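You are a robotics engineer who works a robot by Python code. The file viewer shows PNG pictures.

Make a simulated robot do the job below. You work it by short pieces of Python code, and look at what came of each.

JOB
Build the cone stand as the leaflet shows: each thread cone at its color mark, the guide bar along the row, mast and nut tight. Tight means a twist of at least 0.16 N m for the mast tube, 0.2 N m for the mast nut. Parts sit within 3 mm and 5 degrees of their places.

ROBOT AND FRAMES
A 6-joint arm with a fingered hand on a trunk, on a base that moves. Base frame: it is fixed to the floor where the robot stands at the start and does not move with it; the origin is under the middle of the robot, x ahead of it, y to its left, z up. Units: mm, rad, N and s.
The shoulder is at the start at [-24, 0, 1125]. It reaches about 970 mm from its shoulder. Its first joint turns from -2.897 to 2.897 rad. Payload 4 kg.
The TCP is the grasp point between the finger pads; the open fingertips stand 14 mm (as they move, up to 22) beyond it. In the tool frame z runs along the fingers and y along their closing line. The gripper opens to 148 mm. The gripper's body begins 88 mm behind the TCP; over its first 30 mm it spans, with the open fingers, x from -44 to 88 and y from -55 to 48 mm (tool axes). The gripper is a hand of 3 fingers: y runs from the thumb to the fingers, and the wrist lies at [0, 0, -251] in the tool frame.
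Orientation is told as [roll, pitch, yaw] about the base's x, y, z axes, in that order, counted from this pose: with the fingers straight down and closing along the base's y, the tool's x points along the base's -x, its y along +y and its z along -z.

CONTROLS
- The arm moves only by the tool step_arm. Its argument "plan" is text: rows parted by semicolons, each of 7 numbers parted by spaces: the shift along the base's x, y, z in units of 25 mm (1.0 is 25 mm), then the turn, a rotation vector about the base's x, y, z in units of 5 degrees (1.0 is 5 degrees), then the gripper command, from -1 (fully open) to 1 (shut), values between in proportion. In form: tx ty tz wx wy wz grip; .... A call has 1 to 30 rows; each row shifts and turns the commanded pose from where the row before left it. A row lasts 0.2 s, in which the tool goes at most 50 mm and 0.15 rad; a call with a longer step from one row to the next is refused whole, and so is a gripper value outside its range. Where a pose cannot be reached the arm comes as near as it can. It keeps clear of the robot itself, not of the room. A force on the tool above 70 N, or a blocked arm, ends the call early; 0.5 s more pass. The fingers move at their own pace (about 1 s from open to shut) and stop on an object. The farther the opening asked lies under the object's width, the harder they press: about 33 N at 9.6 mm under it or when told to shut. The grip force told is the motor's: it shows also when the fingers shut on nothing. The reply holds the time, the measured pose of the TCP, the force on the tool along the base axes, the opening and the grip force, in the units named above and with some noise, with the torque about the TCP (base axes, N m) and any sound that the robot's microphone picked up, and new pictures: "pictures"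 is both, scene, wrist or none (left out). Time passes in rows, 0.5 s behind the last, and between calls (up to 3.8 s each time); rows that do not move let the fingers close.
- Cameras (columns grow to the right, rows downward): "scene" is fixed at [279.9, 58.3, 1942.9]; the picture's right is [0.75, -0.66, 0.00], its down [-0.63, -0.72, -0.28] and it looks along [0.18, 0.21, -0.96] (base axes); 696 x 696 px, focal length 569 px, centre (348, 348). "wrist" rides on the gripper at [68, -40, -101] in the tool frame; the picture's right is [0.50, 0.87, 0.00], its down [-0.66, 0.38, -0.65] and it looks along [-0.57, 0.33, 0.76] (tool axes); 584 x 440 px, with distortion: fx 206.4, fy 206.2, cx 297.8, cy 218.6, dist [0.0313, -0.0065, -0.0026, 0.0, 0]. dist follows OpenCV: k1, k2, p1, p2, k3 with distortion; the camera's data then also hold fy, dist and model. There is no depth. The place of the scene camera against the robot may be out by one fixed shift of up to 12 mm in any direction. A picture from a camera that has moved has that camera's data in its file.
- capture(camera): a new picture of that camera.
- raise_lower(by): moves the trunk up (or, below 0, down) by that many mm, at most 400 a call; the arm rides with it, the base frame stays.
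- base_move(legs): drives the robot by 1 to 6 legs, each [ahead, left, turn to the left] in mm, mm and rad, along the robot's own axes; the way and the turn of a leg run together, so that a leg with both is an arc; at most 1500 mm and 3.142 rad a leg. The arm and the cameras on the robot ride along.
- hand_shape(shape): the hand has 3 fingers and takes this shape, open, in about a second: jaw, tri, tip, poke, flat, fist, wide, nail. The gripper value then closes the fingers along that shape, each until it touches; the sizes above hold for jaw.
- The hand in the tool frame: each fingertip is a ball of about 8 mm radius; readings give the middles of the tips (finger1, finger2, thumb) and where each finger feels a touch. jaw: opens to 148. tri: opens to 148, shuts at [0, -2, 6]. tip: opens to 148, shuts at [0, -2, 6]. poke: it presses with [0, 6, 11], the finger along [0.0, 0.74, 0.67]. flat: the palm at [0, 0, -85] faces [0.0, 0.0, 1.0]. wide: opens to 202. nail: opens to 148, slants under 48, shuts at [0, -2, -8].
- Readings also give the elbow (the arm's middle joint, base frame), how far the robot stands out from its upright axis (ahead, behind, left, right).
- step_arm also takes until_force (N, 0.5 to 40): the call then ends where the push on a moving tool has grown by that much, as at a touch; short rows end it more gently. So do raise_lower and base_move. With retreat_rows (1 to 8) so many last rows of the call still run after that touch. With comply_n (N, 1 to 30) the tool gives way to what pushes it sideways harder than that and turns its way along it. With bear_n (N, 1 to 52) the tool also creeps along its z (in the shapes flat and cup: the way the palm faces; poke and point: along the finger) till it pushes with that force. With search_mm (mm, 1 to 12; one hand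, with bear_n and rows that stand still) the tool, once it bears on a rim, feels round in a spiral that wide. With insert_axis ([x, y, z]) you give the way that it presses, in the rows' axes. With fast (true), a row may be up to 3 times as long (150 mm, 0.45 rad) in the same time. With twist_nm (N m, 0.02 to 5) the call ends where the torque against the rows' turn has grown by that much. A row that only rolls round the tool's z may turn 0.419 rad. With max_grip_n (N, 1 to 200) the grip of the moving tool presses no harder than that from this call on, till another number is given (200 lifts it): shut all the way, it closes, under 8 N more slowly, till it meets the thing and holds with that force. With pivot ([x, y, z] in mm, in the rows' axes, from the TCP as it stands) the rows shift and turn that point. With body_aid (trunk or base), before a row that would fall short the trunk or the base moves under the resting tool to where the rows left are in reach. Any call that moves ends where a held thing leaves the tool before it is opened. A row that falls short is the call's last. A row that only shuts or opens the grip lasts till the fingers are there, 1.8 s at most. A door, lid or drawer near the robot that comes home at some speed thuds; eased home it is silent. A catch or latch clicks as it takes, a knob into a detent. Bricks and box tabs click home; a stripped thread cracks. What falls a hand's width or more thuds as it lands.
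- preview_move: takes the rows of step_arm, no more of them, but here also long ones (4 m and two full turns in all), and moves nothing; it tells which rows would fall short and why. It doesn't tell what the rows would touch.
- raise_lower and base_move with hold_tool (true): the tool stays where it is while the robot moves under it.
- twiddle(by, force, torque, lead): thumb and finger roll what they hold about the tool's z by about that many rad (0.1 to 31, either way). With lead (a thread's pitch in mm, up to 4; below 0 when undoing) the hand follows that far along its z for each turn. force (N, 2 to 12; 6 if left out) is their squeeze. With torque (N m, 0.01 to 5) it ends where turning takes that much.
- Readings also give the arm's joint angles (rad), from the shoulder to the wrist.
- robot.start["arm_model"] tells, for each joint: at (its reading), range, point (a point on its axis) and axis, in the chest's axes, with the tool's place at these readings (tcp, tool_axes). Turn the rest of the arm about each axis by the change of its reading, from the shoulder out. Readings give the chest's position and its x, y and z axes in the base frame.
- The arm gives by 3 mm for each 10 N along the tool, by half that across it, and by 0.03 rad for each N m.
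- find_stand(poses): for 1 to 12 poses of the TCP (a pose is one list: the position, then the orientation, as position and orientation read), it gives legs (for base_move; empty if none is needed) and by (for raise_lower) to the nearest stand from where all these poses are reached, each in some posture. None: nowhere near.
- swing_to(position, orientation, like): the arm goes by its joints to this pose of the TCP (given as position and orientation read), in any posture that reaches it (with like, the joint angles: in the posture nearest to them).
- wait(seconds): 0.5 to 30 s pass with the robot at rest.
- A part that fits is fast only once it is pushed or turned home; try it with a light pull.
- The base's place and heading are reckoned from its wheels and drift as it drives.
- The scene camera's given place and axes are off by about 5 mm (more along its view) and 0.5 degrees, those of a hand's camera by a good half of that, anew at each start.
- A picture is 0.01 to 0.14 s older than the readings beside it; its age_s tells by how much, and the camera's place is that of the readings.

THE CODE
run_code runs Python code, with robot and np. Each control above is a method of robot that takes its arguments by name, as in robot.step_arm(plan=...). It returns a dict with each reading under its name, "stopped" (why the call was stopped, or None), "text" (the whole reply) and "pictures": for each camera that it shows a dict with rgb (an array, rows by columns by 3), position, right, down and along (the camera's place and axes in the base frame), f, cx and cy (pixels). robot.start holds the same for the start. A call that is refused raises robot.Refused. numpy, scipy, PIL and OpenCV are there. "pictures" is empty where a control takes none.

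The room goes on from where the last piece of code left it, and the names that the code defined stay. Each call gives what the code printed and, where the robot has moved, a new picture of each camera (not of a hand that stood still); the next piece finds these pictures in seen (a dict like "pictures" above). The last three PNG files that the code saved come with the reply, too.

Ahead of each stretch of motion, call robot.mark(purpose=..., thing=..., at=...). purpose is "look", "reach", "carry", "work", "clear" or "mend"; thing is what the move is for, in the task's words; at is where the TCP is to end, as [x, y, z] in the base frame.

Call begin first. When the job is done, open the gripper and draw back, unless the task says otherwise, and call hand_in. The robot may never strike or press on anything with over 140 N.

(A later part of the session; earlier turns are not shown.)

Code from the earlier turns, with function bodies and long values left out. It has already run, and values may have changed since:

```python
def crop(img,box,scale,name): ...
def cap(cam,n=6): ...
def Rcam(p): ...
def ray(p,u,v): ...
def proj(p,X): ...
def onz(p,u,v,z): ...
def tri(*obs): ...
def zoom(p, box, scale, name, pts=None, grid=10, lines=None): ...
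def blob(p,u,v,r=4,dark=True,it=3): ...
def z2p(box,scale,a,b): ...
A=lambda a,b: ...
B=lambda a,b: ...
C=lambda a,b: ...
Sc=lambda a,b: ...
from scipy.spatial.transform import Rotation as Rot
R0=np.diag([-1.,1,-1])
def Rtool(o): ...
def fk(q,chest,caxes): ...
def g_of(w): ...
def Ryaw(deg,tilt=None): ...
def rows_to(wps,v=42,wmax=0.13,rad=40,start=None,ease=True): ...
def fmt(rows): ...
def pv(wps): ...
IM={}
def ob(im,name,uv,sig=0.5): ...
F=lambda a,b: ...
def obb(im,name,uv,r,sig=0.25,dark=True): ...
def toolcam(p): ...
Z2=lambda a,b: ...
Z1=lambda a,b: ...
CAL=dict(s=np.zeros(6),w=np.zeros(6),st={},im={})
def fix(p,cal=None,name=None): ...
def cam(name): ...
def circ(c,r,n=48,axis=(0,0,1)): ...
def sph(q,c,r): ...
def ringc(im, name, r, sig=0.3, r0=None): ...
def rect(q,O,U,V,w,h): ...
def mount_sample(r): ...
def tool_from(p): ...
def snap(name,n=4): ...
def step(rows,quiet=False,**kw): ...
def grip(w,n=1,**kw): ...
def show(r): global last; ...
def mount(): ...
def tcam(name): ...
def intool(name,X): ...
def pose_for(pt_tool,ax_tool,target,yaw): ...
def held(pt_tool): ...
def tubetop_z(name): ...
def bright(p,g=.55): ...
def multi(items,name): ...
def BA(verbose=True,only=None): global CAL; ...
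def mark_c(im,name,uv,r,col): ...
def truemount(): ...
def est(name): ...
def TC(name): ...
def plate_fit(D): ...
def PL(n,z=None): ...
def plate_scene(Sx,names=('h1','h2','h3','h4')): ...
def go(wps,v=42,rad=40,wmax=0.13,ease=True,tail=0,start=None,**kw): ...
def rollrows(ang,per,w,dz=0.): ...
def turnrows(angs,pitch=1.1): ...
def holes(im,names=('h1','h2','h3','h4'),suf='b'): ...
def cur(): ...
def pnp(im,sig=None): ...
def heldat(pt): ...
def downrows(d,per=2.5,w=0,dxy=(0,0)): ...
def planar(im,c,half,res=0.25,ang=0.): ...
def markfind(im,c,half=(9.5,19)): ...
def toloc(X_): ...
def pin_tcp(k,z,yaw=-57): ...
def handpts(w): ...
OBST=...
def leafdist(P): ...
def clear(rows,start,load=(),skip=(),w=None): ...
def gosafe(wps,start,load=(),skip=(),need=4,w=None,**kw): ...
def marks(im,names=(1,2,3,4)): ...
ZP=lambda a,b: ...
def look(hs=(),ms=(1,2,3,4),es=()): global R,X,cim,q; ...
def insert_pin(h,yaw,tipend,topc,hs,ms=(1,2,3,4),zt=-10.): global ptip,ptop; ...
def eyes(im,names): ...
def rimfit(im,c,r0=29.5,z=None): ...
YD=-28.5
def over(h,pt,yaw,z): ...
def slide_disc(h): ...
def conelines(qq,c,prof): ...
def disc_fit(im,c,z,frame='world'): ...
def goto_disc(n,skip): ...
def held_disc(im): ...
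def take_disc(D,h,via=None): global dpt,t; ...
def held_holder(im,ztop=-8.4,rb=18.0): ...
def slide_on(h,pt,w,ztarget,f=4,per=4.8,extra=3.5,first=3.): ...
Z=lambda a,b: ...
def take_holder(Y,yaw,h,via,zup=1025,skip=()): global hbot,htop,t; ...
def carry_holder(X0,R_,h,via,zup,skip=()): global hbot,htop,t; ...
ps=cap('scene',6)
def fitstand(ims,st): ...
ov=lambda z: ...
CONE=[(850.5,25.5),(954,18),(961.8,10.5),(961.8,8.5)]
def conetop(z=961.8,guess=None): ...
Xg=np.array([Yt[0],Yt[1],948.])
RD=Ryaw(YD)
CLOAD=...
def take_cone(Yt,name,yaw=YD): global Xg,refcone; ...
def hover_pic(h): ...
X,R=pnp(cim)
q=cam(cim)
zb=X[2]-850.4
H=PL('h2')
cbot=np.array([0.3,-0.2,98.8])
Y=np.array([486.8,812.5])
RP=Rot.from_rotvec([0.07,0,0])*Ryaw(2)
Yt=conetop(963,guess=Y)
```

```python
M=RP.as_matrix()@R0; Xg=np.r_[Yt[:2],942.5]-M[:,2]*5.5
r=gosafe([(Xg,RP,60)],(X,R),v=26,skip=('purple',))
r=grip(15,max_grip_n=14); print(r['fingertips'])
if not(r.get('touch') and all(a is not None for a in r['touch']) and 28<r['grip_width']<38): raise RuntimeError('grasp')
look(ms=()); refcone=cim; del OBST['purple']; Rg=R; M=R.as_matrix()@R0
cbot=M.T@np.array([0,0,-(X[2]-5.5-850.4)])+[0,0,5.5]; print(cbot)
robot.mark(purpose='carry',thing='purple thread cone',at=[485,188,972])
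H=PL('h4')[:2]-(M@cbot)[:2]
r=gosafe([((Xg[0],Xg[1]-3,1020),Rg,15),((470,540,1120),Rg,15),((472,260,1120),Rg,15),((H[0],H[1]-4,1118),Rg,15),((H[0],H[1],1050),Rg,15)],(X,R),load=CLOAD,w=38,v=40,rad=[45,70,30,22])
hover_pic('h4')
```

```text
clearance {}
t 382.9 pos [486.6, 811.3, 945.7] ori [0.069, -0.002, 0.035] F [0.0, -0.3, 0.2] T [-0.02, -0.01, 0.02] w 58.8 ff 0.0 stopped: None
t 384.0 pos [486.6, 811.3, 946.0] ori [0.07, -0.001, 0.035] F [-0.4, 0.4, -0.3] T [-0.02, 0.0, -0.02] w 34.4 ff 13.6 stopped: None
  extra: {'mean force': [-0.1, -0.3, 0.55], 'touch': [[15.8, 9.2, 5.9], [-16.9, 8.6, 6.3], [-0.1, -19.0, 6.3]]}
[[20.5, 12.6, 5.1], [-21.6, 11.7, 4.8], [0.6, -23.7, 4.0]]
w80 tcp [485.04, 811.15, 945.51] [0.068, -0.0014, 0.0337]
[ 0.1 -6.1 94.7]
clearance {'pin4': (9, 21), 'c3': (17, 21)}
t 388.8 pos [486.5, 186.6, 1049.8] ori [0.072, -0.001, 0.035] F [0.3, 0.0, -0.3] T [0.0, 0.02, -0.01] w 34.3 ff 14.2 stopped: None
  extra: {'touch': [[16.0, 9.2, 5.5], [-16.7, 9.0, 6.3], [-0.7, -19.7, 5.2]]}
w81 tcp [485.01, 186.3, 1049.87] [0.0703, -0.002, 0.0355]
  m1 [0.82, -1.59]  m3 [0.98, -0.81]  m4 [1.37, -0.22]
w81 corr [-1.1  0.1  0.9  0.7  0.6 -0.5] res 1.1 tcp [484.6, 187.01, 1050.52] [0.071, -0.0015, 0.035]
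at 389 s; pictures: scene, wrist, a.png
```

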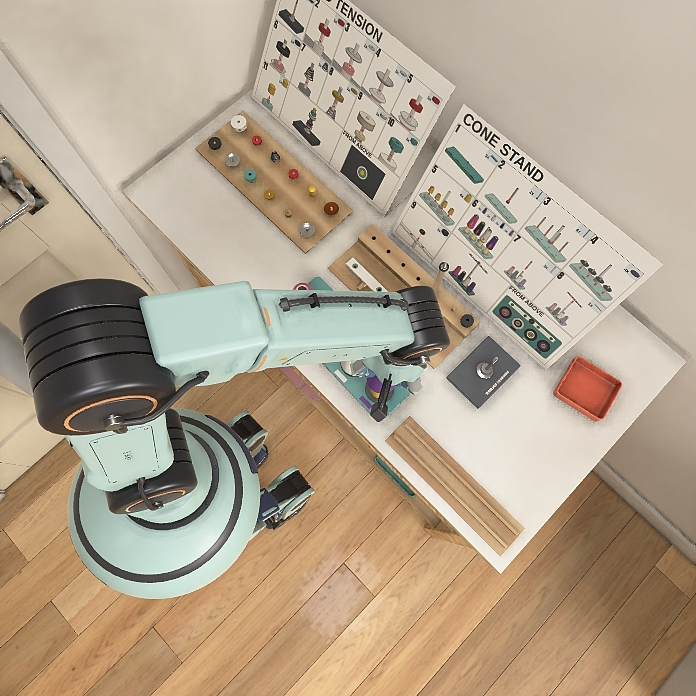

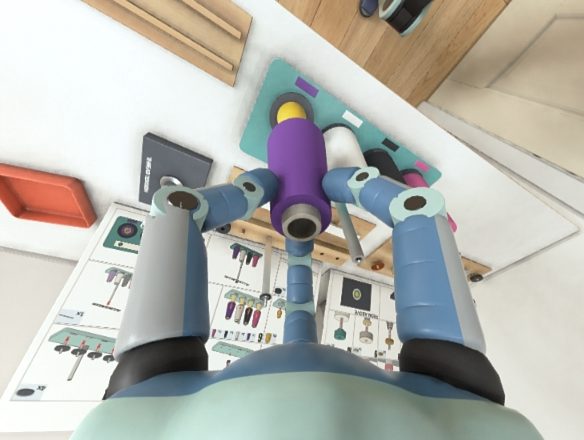

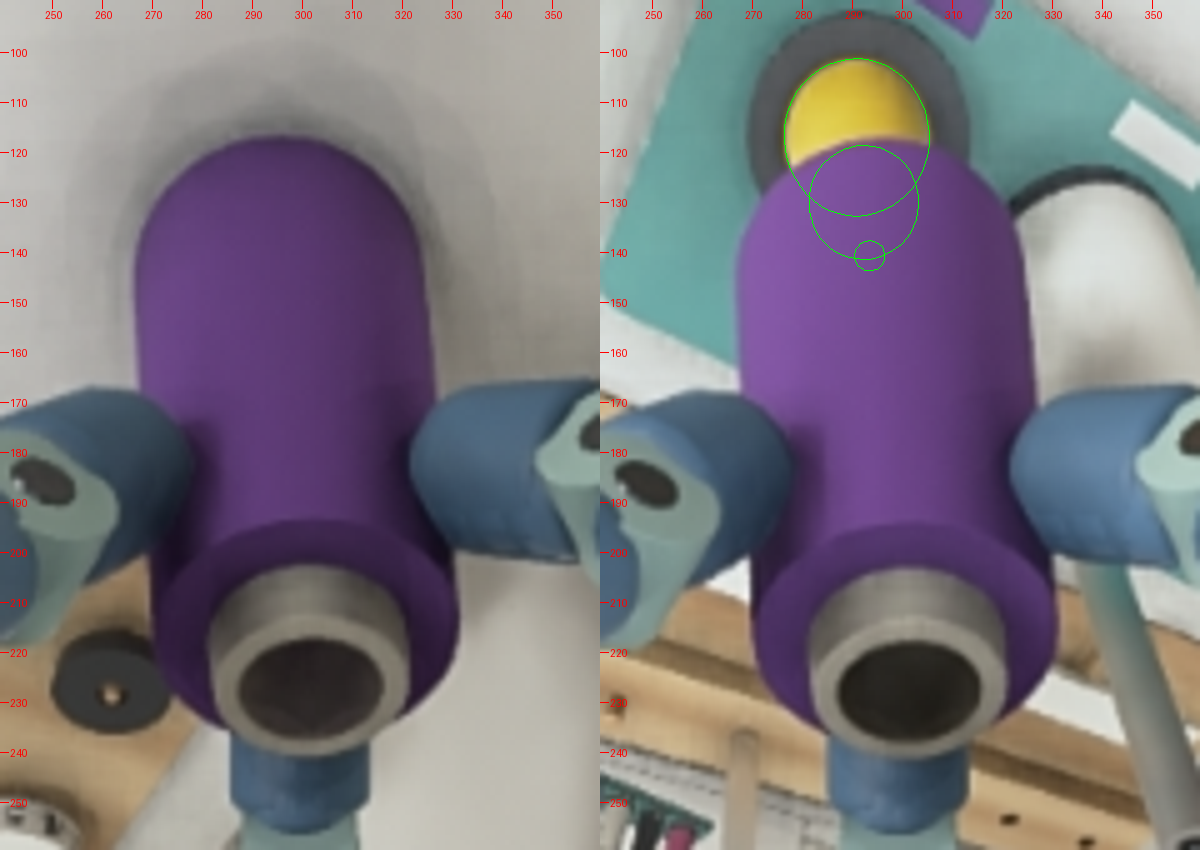

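```python
cbot=np.array([0.6,-5.1,95.2])
r=slide_on('h4',cbot,15,874.3,f=4)
look(); print(heldat(cbot)-PL('h4',874.3))
zoom(ps,(395,225,560,370),7,'b.png',grid=None)
```

```text
t 393.3 pos [486.9, 186.2, 970.4] ori [0.07, -0.001, 0.035] F [0.4, -0.8, -1.2] T [0.01, 0.01, -0.01] w 35.8 ff 14.2 stopped: stopped in row 19: the force on the tool changed by as much as was asked; the commanded pose now lies on the row's line, as far along as the tool got
  extra: {'touch': [[15.8, 8.9, 4.4], [-17.2, 9.5, 5.6], [-0.1, -18.6, 6.3]], 'stopped in row 19': "the force on the tool changed by as much as was asked; the commanded pose now lies on the row's line, as far along as the tool got"}
[[20.2, 11.2, 4.8], [-21.6, 11.7, 4.8], [0.6, -23.7, 4.0]]
w82 tcp [486.17, 185.63, 970.97] [0.0678, -0.0024, 0.0352]
  m1 [0.44, -0.78]  m2 [0.66, -0.6]  m3 [0.51, -0.6]  m4 [0.9, -0.41]
w82 corr [-0.7  0.3  0.2  0.3  0.3 -0.6] res 0.7 tcp [486.16, 186.55, 970.95] [0.0681, -0.0022, 0.0345]
[ 0.9 -0.2  1.3]
at 393 s; pictures: scene, wrist, b.png
```

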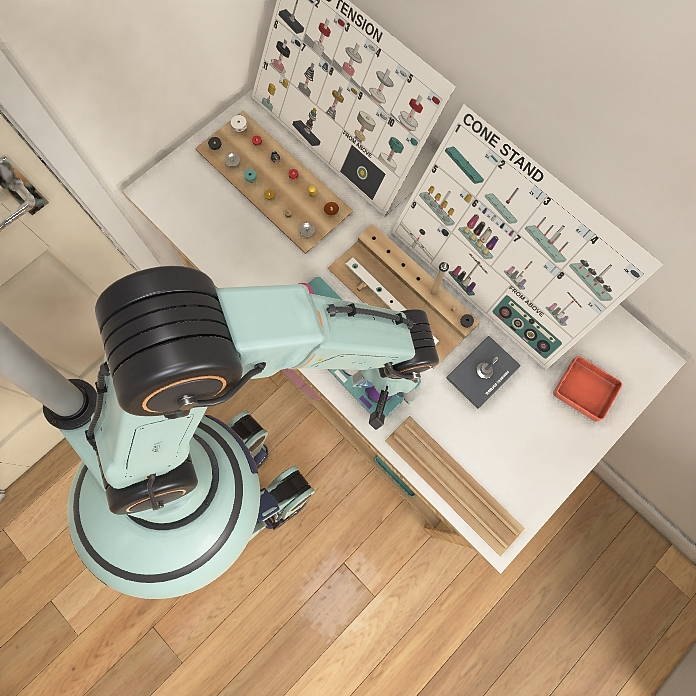

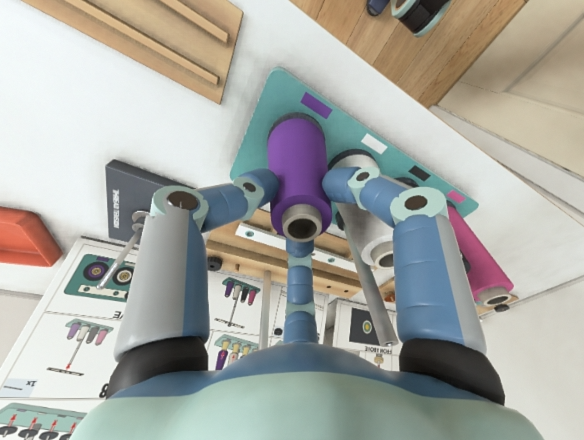

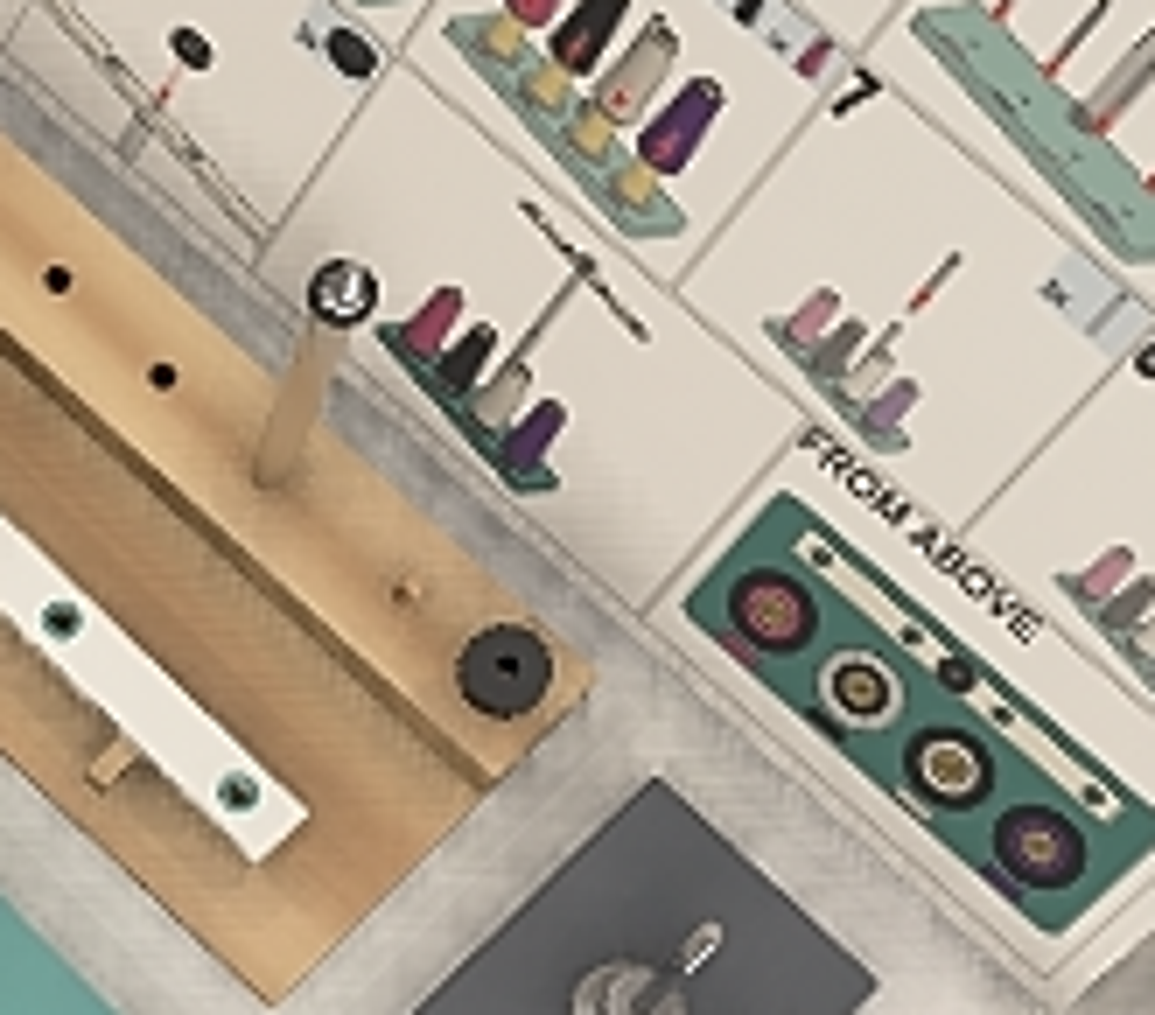

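```python
robot.mark(purpose='clear',thing='purple thread cone',at=[486,187,1050])
r=grip(52)
OBST['c4']=(*PL('h4')[:2],20,988)
robot.mark(purpose='reach',thing='upper mast rod',at=[698,263,942])
Y=np.array([698.6,263.4])
r=gosafe([((X[0],X[1]-2,1062),R,52),((660,250,1066),RD,42),((Y[0],Y[1],1048),RD,42)],(X,R),skip=('c4','pin4'),v=40,rad=[30,25])
look(ms=(),es=('e1','e2','e3','e4')); print(X)
ROD=[(869.8,5.5),(995,9),(1000,9),(1009.5,3)]
zoom(IM[cim],(240,90,360,230),7,'a.png',lines=conelines(q,Y,ROD))
```

```text
t 394.5 pos [486.9, 186.2, 970.4] ori [0.07, -0.001, 0.035] F [-0.3, -0.7, 0.9] T [0.0, 0.04, 0.0] w 53.3 ff 0.0 stopped: None
  extra: {'mean force': [-0.44, 0.05, -0.07]}
clearance {'rod': (29, 9)}
t 397.0 pos [697.9, 263.3, 1044.8] ori [0.0, 0.005, -0.489] F [0.0, 1.0, -0.5] T [-0.01, -0.01, 0.0] w 41.2 ff 0.0 stopped: None
w83 tcp [697.72, 264.2, 1044.82] [-0.0021, 0.0059, -0.4919]
  e1 [-0.35, 0.46]  e2 [0.19, 0.19]  e3 [0.88, 0.35]  e4 [1.44, 0.17]
w83 corr [-0.2 -0.8  1.8 -0.2  0.1  0.4] res 0.6 tcp [698.23, 264.03, 1046.39] [-0.0023, 0.0059, -0.4915]
[ 698.2  264.  1046.4]
at 397 s; pictures: scene, wrist, a.png
```

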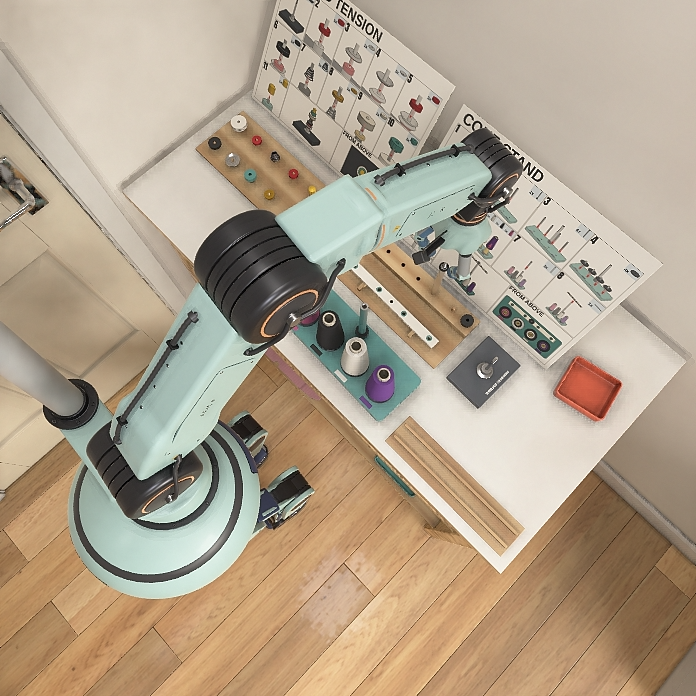

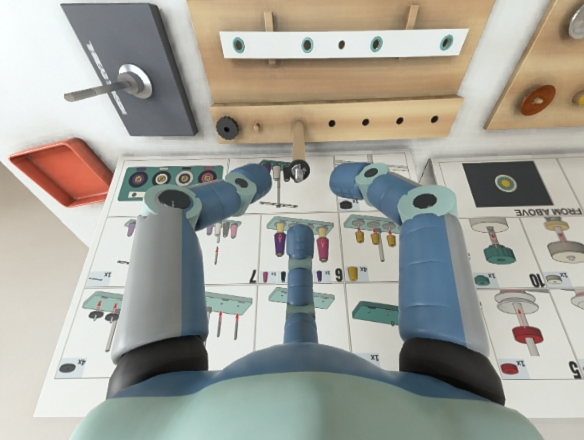

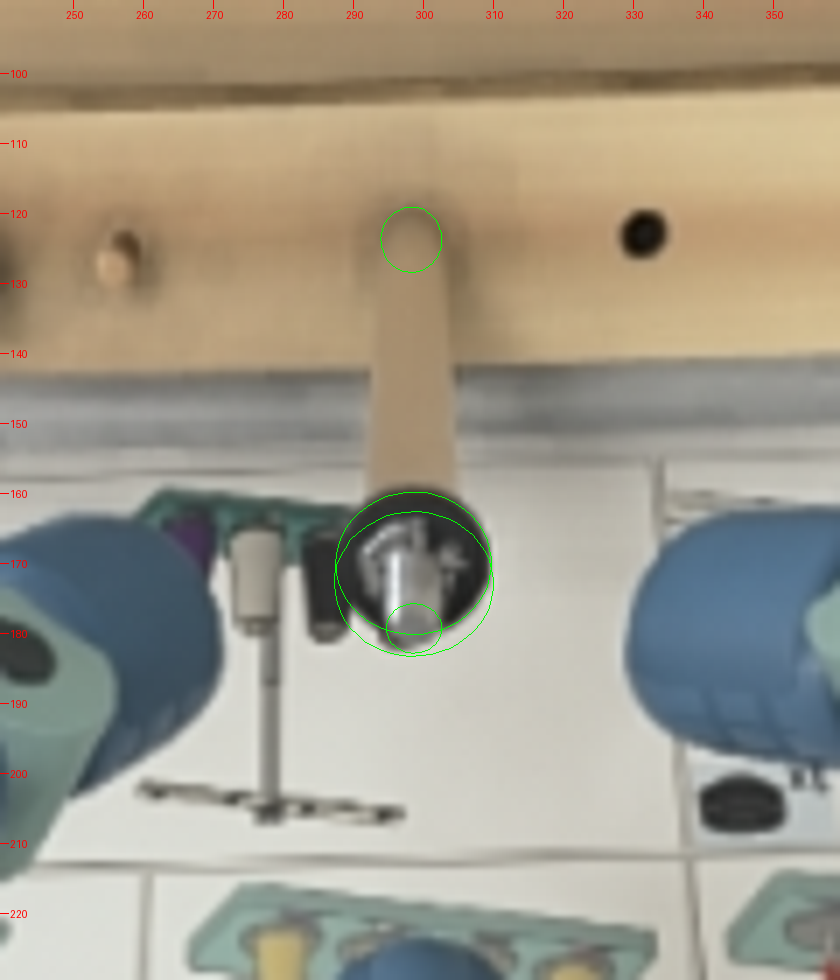

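```python
pw=cap('wrist',12); pw2=dict(pw); pw2['rgb']=np.ascontiguousarray(pw['rgb'][::-1,::-1])
zoom(pw2,(310,145,500,290),6,'a.png',grid=None)
zoom(pw,(205,15,480,150),4,'b.png',grid=20)
```

```text
at 397 s; pictures: a.png, b.png
```

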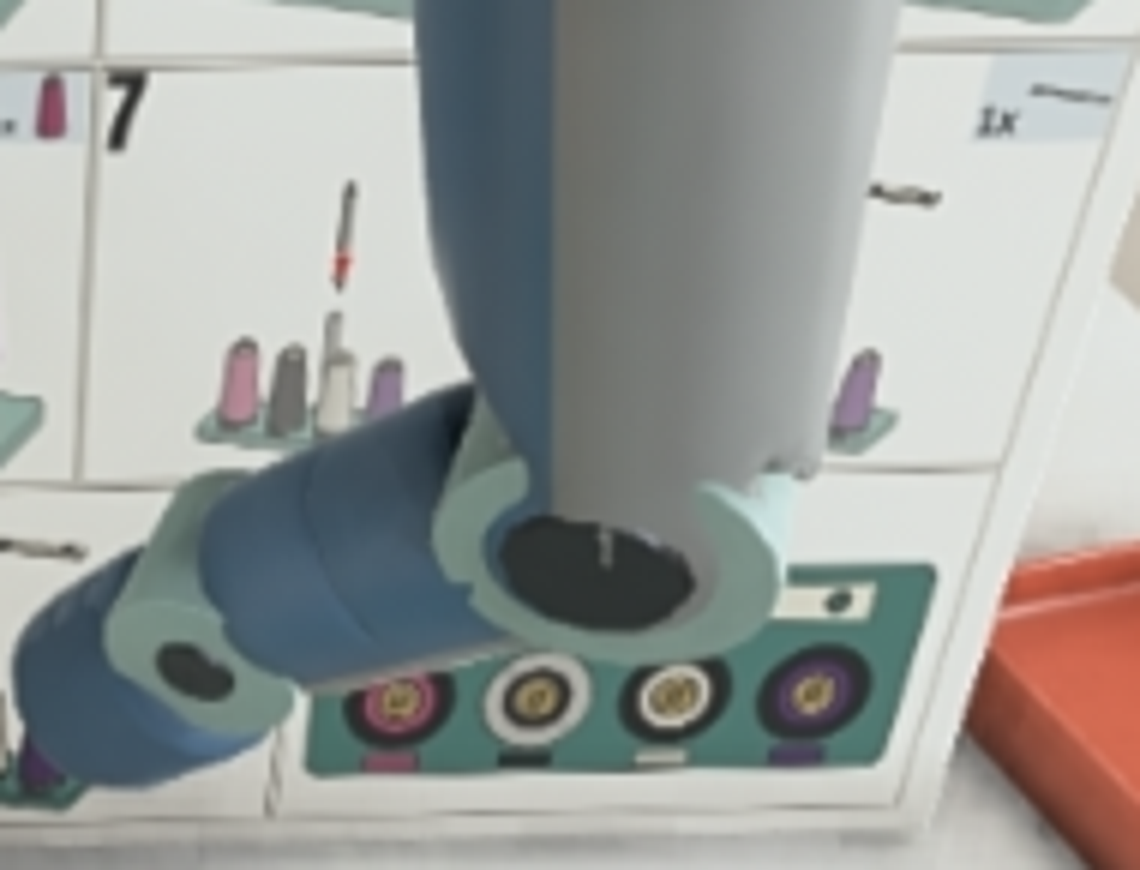

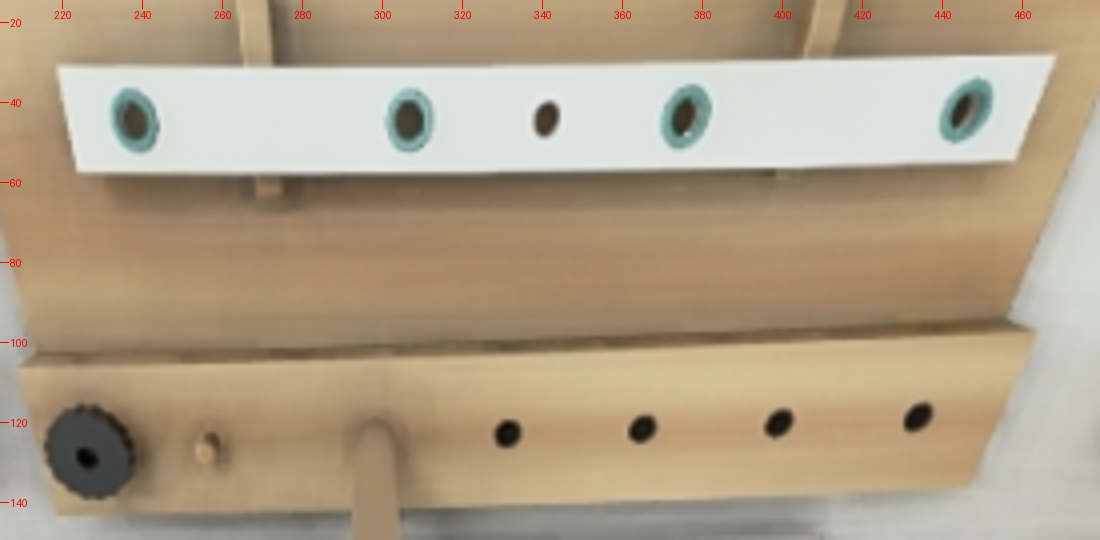

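```python
imrod=cim
M=RD.as_matrix()@R0; Xg=np.r_[np.array([698.6,263.2])-(M@np.array([0,1.2,0]))[:2],945]
r=gosafe([(Xg,RD,36)],(X,R),v=30,skip=('rod',))
look(ms=(),es=('e1','e2','e3','e4')); print(X-Xg)
zoom(IM[cim],(220,120,380,380),4,'a.png',lines=conelines(q,(698.6,263.3),ROD+[(939.5,5.5)]))
```

```text
clearance {}
t 398.5 pos [698.4, 260.7, 944.2] ori [0.005, -0.005, -0.5] F [1.2, 0.1, -0.7] T [0.01, 0.01, -0.03] w 36.3 ff 0.0 stopped: None
w84 tcp [696.33, 260.86, 946.26] [0.0066, -0.0029, -0.4982]
  e1 [1.91, -1.48]  e2 [1.06, -1.35]  e3 [0.72, -0.98]  e4 [0.68, -0.99]
w84 corr [ 0.5 -0.4 -0.  -0.7 -0.2 -1. ] res 0.6 tcp [697.56, 260.96, 946.05] [0.0061, -0.0034, -0.4992]
[-0.5 -1.2  1. ]
at 399 s; pictures: scene, wrist, a.png
```

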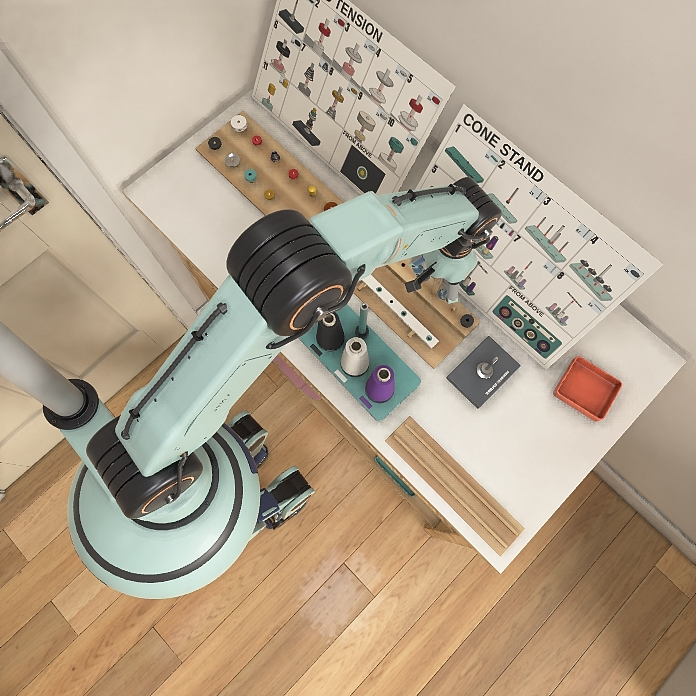

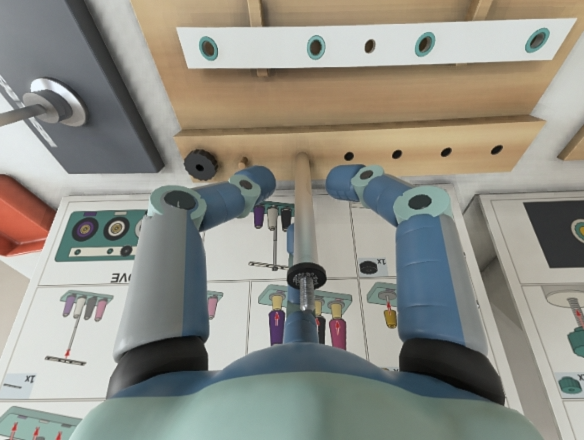

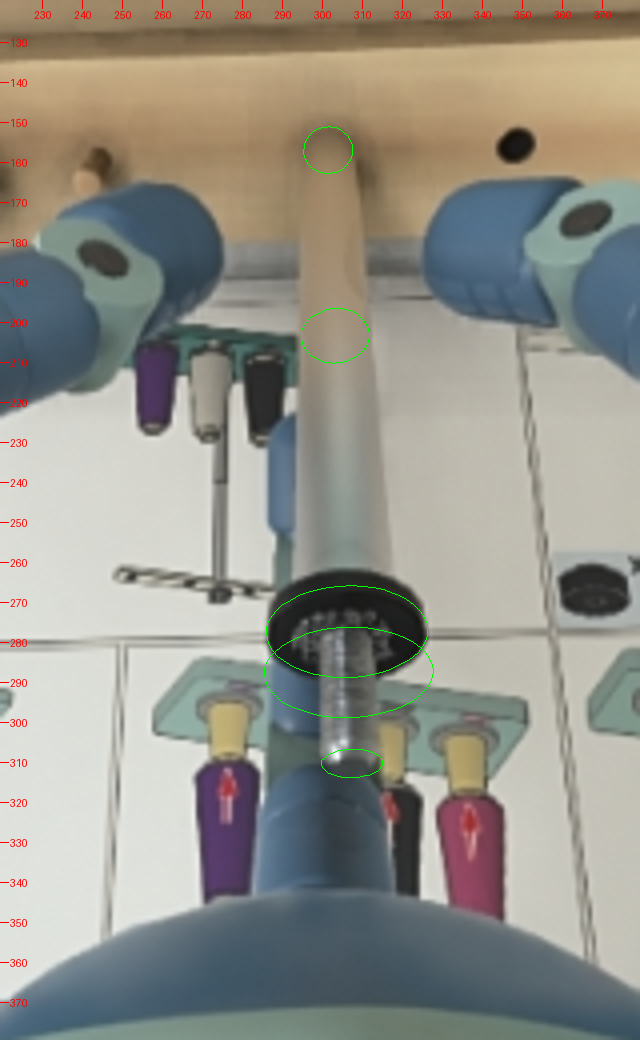

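```python
imrod2=cim
e=Xg-X
r=step([[e[0]/25,e[1]/25,0,0,0,0,g_of(20)],[0,0,0,0,0,0,1]],max_grip_n=22); print(r['fingertips'])
look(ms=(),es=('e1','e2','e3','e4')); imrod3=cim; print(X)
zoom(IM[cim],(220,120,380,380),4,'a.png',lines=conelines(q,(698.6,263.3),ROD+[(939.5,5.5)]))
```

```text
t 400.5 pos [699.1, 261.8, 944.2] ori [0.005, -0.007, -0.5] F [-0.9, 0.3, -0.1] T [0.01, 0.0, -0.01] w 7.3 ff 22.1 stopped: None
  extra: {'touch': [[6.2, 3.9, 5.2], [-4.4, 2.3, 4.3], [1.3, -5.0, 4.9]]}
[[10.5, 5.9, 4.8], [-8.1, 3.8, 4.9], [0.0, -10.1, 4.8]]
w85 tcp [698.51, 260.76, 946.04] [0.0058, -0.003, -0.4984]
  e1 [-1.38, 1.79]  e2 [-1.35, 1.87]  e3 [-0.78, 2.23]  e4 [0.07, 2.13]
w85 corr [-0.9  0.4  0.  -0.4  0.3 -0.9] res 0.6 tcp [698.23, 261.67, 945.81] [0.0053, -0.003, -0.4993]
[698.2 261.7 945.8]
at 401 s; pictures: scene, wrist, a.png
```

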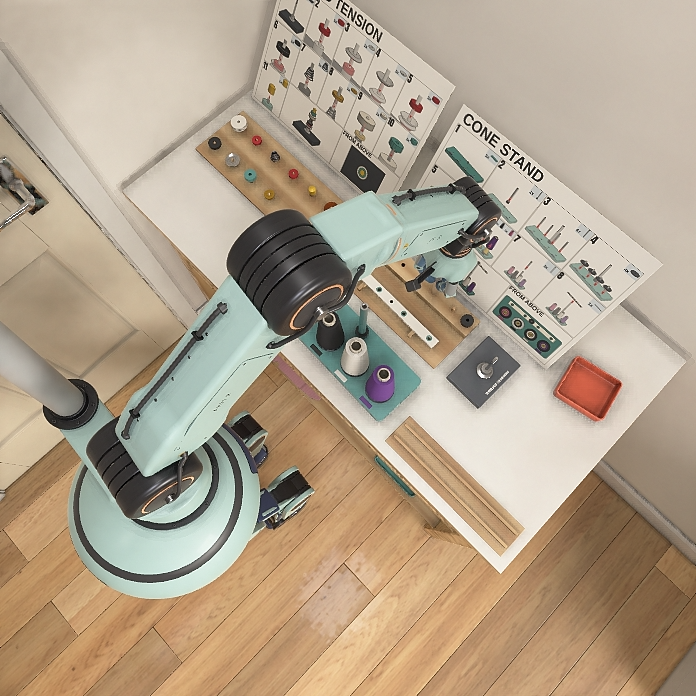

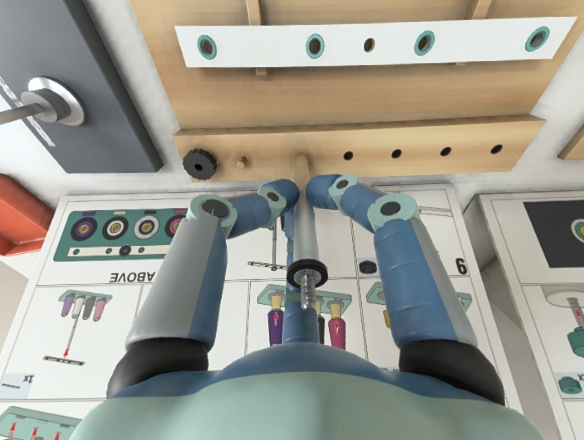

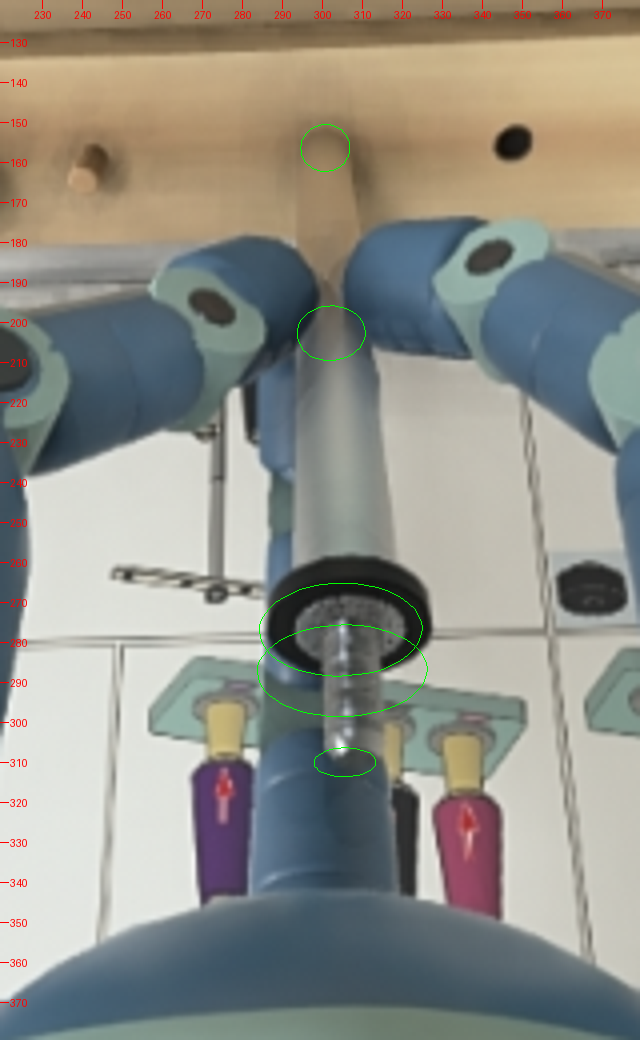

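```python
RLOAD=np.array([[0,1.5,z,6] for z in np.arange(10,96,8)])
del OBST['rod']
robot.mark(purpose='carry',thing='upper mast rod',at=[534,294,1096])
r=step([[0,0,d/25,0,0,0,1] for d in (3,5,5,5,5,5)],until_force=8)
look(ms=(),es=('e1','e2','e3','e4')); imrod4=cim; print(X)
zoom(IM[cim],(260,120,350,330),5,'a.png',lines=[proj(q,circ((698.6,263.3,869.8),3))])
```

```text
t 402.2 pos [700.4, 261.7, 972.5] ori [0.008, -0.006, -0.501] F [0.2, -0.2, -0.4] T [0.01, 0.01, 0.05] w 7.3 ff 21.6 stopped: None
  extra: {'touch': [[7.0, 4.1, 5.2], [-3.9, 2.6, 5.2], [0.4, -5.0, 5.5]]}
w86 tcp [696.98, 261.0, 973.86] [0.0068, -0.0056, -0.4987]
  e1 [-0.83, -0.29]  e2 [-0.66, -0.16]  e3 [-0.03, -0.01]  e4 [0.58, -0.02]
w86 corr [ 0.  -0.   1.  -0.1 -0.  -0.6] res 0.7 tcp [697.69, 261.53, 974.7] [0.0067, -0.0057, -0.4994]
[697.7 261.5 974.7]
at 402 s; pictures: scene, wrist, a.png
```

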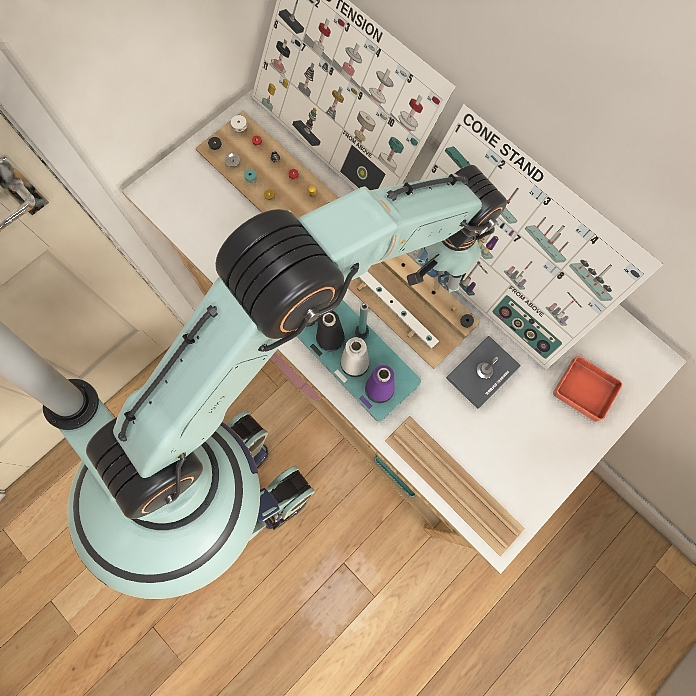

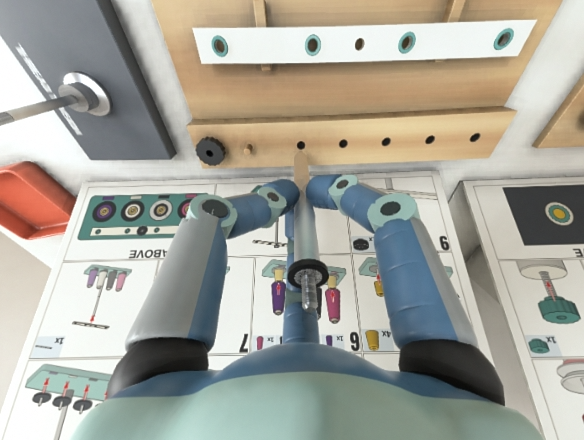

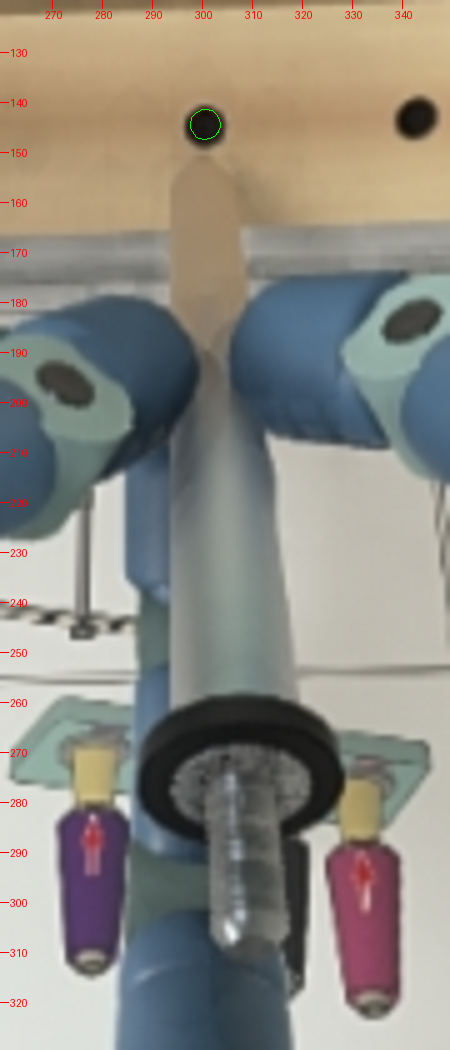

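```python
X85,R85=est(imrod3); M85=R85.as_matrix()@R0
hole=onz(q,*blob(IM[cim],300.4,144.5,r=6),869.8); print(hole)
rsh=M85.T@(hole-X85); q85=cam(imrod3)
rtop=M85.T@(onz(q85,306.7,275.8,995.)-X85); print(rsh,rtop)
rax=(rsh-rtop)/np.linalg.norm(rsh-rtop); print(rax)
T=PL('stud',1020.)
Xh,Rh=pose_for(rsh,rax,T+[0,0,29],YD); print(Xh,Rh.as_euler('xyz'))
r=gosafe([((X[0]-15,X[1]+3,1100),Rh,0),((Xh[0]+30,Xh[1]-5,1146),Rh,0),((Xh[0],Xh[1],1142),Rh,0),(Xh,Rh,0)],(X,R),load=RLOAD,w=10,v=36,rad=[50,20,8])
look(); t=TC(cim); print(heldat(rsh)-T)
zoom(IM[cim],(270,110,335,200),11,'a.png',lines=[proj(q,circ(T,7)),proj(t,circ(rsh,5.5)),proj(t,circ(rsh+rax*14,3))])
```

```text
[699.1 263.2 869.8]
[ 0.2  1.3 76. ] [  2.    1.9 -49.2]
[-0. -0.  1.]
[ 534.7  292.3 1125. ] [ 0.   0.  -0.5]
clearance {'mast': (9, 9)}
t 404.6 pos [534.7, 293.9, 1122.2] ori [0.005, 0.014, -0.5] F [0.2, -0.3, -0.7] T [-0.03, 0.02, 0.03] w 7.8 ff 21.8 stopped: None
  extra: {'touch': [[7.0, 3.8, 5.2], [-4.7, 4.0, 6.1], [1.0, -4.3, 5.1]]}
w87 tcp [533.19, 293.36, 1124.9] [0.0051, 0.0149, -0.4998]
  m1 [-1.23, 0.6]  m2 [-1.04, 0.47]  m3 [-1.26, 0.4]  m4 [-0.94, 0.61]
w87 corr [ 0.9 -0.4 -0.  -0.4 -0.7 -0.5] res 0.6 tcp [534.83, 293.52, 1124.74] [0.0051, 0.0141, -0.5002]
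[ 0.1  1.3 28.7]
at 405 s; pictures: scene, wrist, a.png
```

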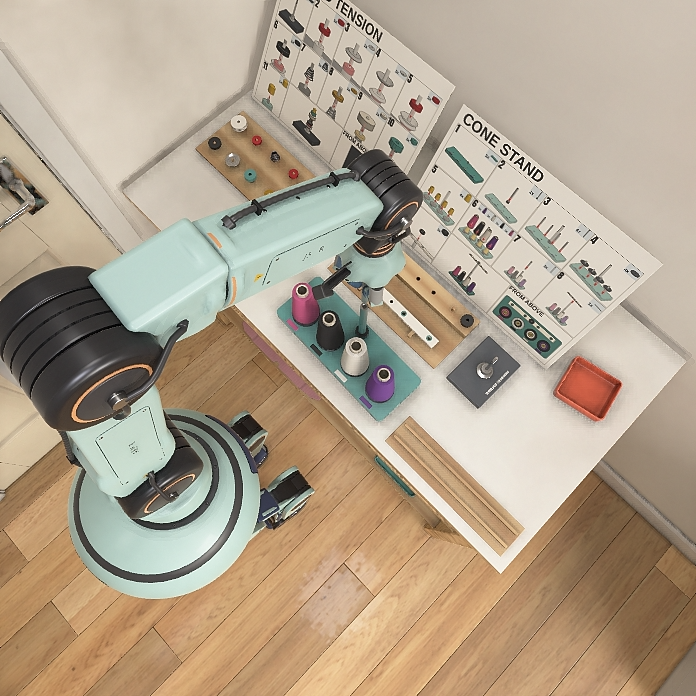

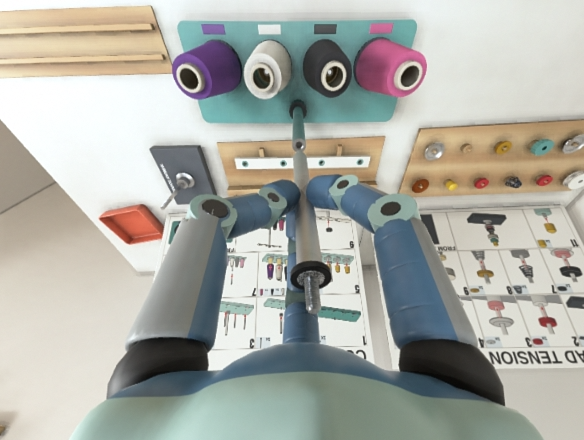

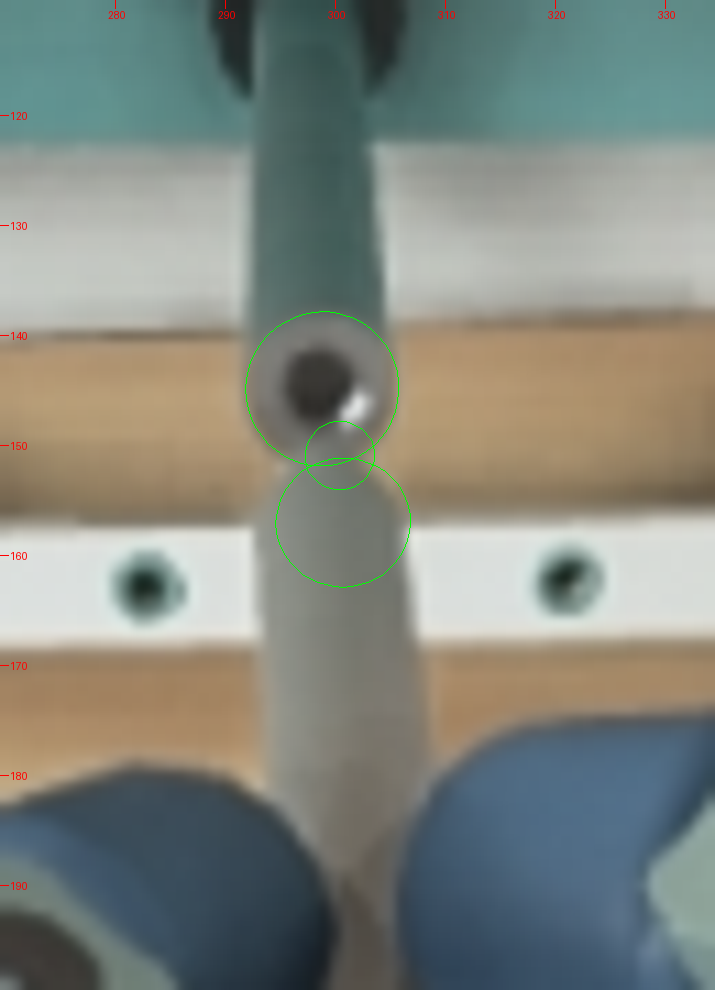

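```python
multi([(IM[imrod4],(270,135,345,325),6,[proj(t,circ(rtop,9,axis=rax)),proj(t,circ(rsh,6))]),(IM[cim],(270,135,345,325),6,[proj(t,circ(rtop,9,axis=rax)),proj(t,circ(rsh,6))])],'a.png')
ps=cap('scene',10); qs=fix(ps)
zoom(ps,(345,270,395,345),12,'b.png',pts=proj(qs,np.array([T,heldat(rsh),PL('stud',884)])))
```

```text
at 405 s; pictures: a.png, b.png
```

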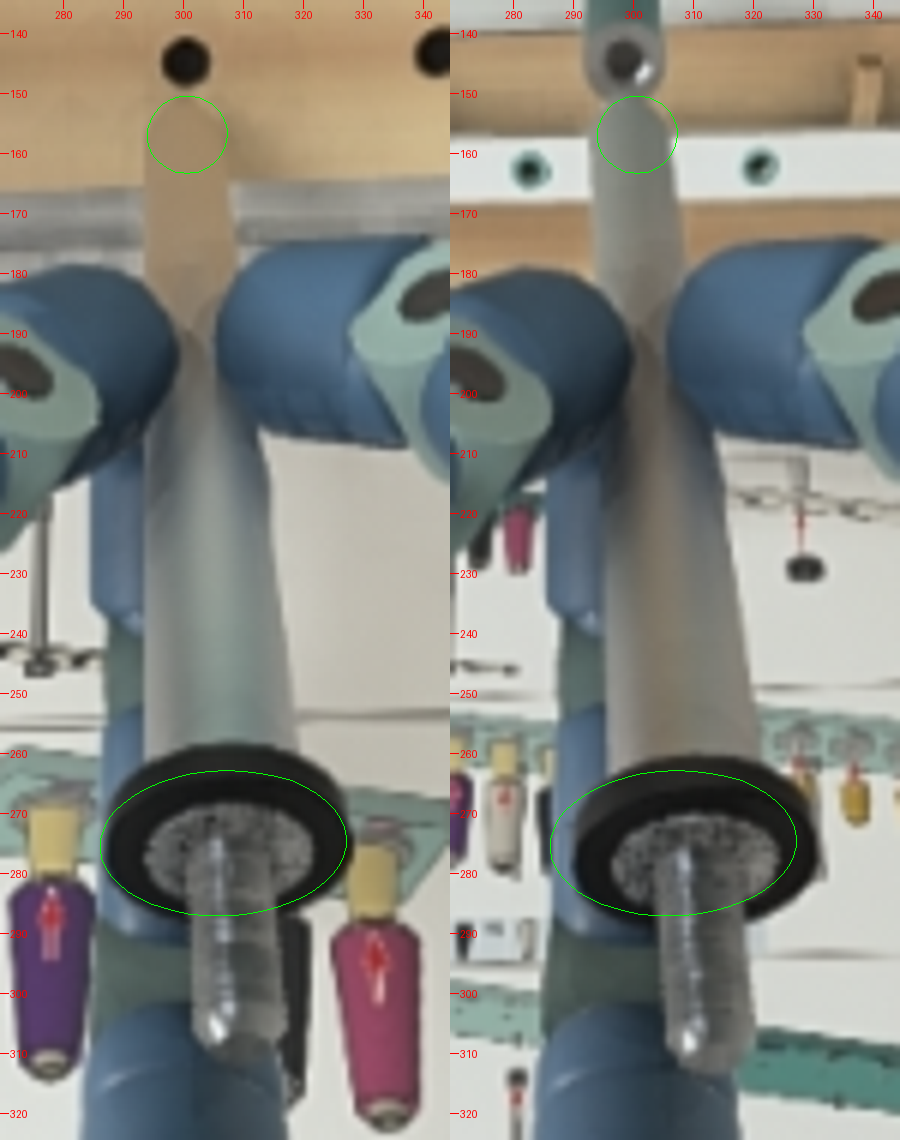

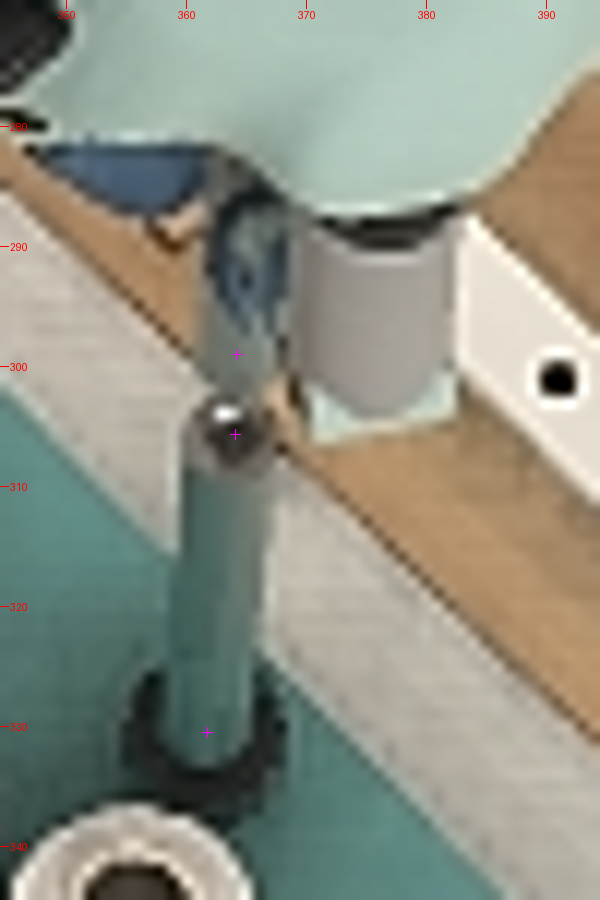

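```python
rsh=rsh+[0.33,-1.2,0]; rtop=rtop+[-0.74,1.93,0]; rax=(rsh-rtop)/np.linalg.norm(rsh-rtop)
Tm=onz(q,298.4,144.4,1020.); print(Tm,rax)
robot.mark(purpose='work',thing='upper mast rod',at=[534,294,1096])
Xh,Rh=pose_for(rsh,rax,Tm+[0,0,22],YD); print(Xh-X,(Rh*R.inv()).as_rotvec())
d=Xh-X; w_=np.degrees((Rh*R.inv()).as_rotvec())/5
rows=[list(d/50)+list(w_/2)+[1]]*2+downrows(25,2.5,0)
r=step(rows,until_force=4); print(r['text'][:0],r['fingertips'])
look(); t=TC(cim); print(heldat(rsh)-Tm)
zoom(IM[cim],(270,135,345,325),6,'a.png',lines=[proj(q,circ(Tm,7)),proj(t,circ(rsh,6)),proj(t,circ(rtop,9,axis=rax))])
```

```text
[ 533.8  294.  1020. ] [-0. -0.  1.]
[-1.3 -2.1 -6.8] [ 0. -0.  0.]
t 407.2 pos [534.5, 291.3, 1099.9] ori [0.027, 0.011, -0.497] F [-0.9, 1.0, -2.6] T [0.01, 0.0, 0.04] w 7.8 ff 22.4 stopped: stopped in row 11: the force on the tool changed by as much as was asked; the commanded pose now lies on the row's line, as far along as the tool got
  extra: {'touch': [[6.6, 2.8, 4.8], [-3.4, 4.0, 5.7], [0.7, -4.6, 5.5]], 'stopped in row 11': "the force on the tool changed by as much as was asked; the commanded pose now lies on the row's line, as far along as the tool got"}
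 [[10.8, 6.8, 5.8], [-8.2, 4.9, 5.1], [-0.1, -9.2, 5.1]]
w88 tcp [533.33, 291.28, 1102.38] [0.0261, 0.01, -0.4984]
  m1 [-0.18, 0.39]  m2 [0.16, 0.54]  m3 [-0.02, 0.22]  m4 [0.33, 0.38]
w88 corr [-0.1 -0.3 -0.1 -0.3  0.  -0.9] res 0.7 tcp [533.96, 291.48, 1102.06] [0.0258, 0.0099, -0.4993]
[0.  0.  6.1]
at 407 s; pictures: scene, wrist, a.png
```

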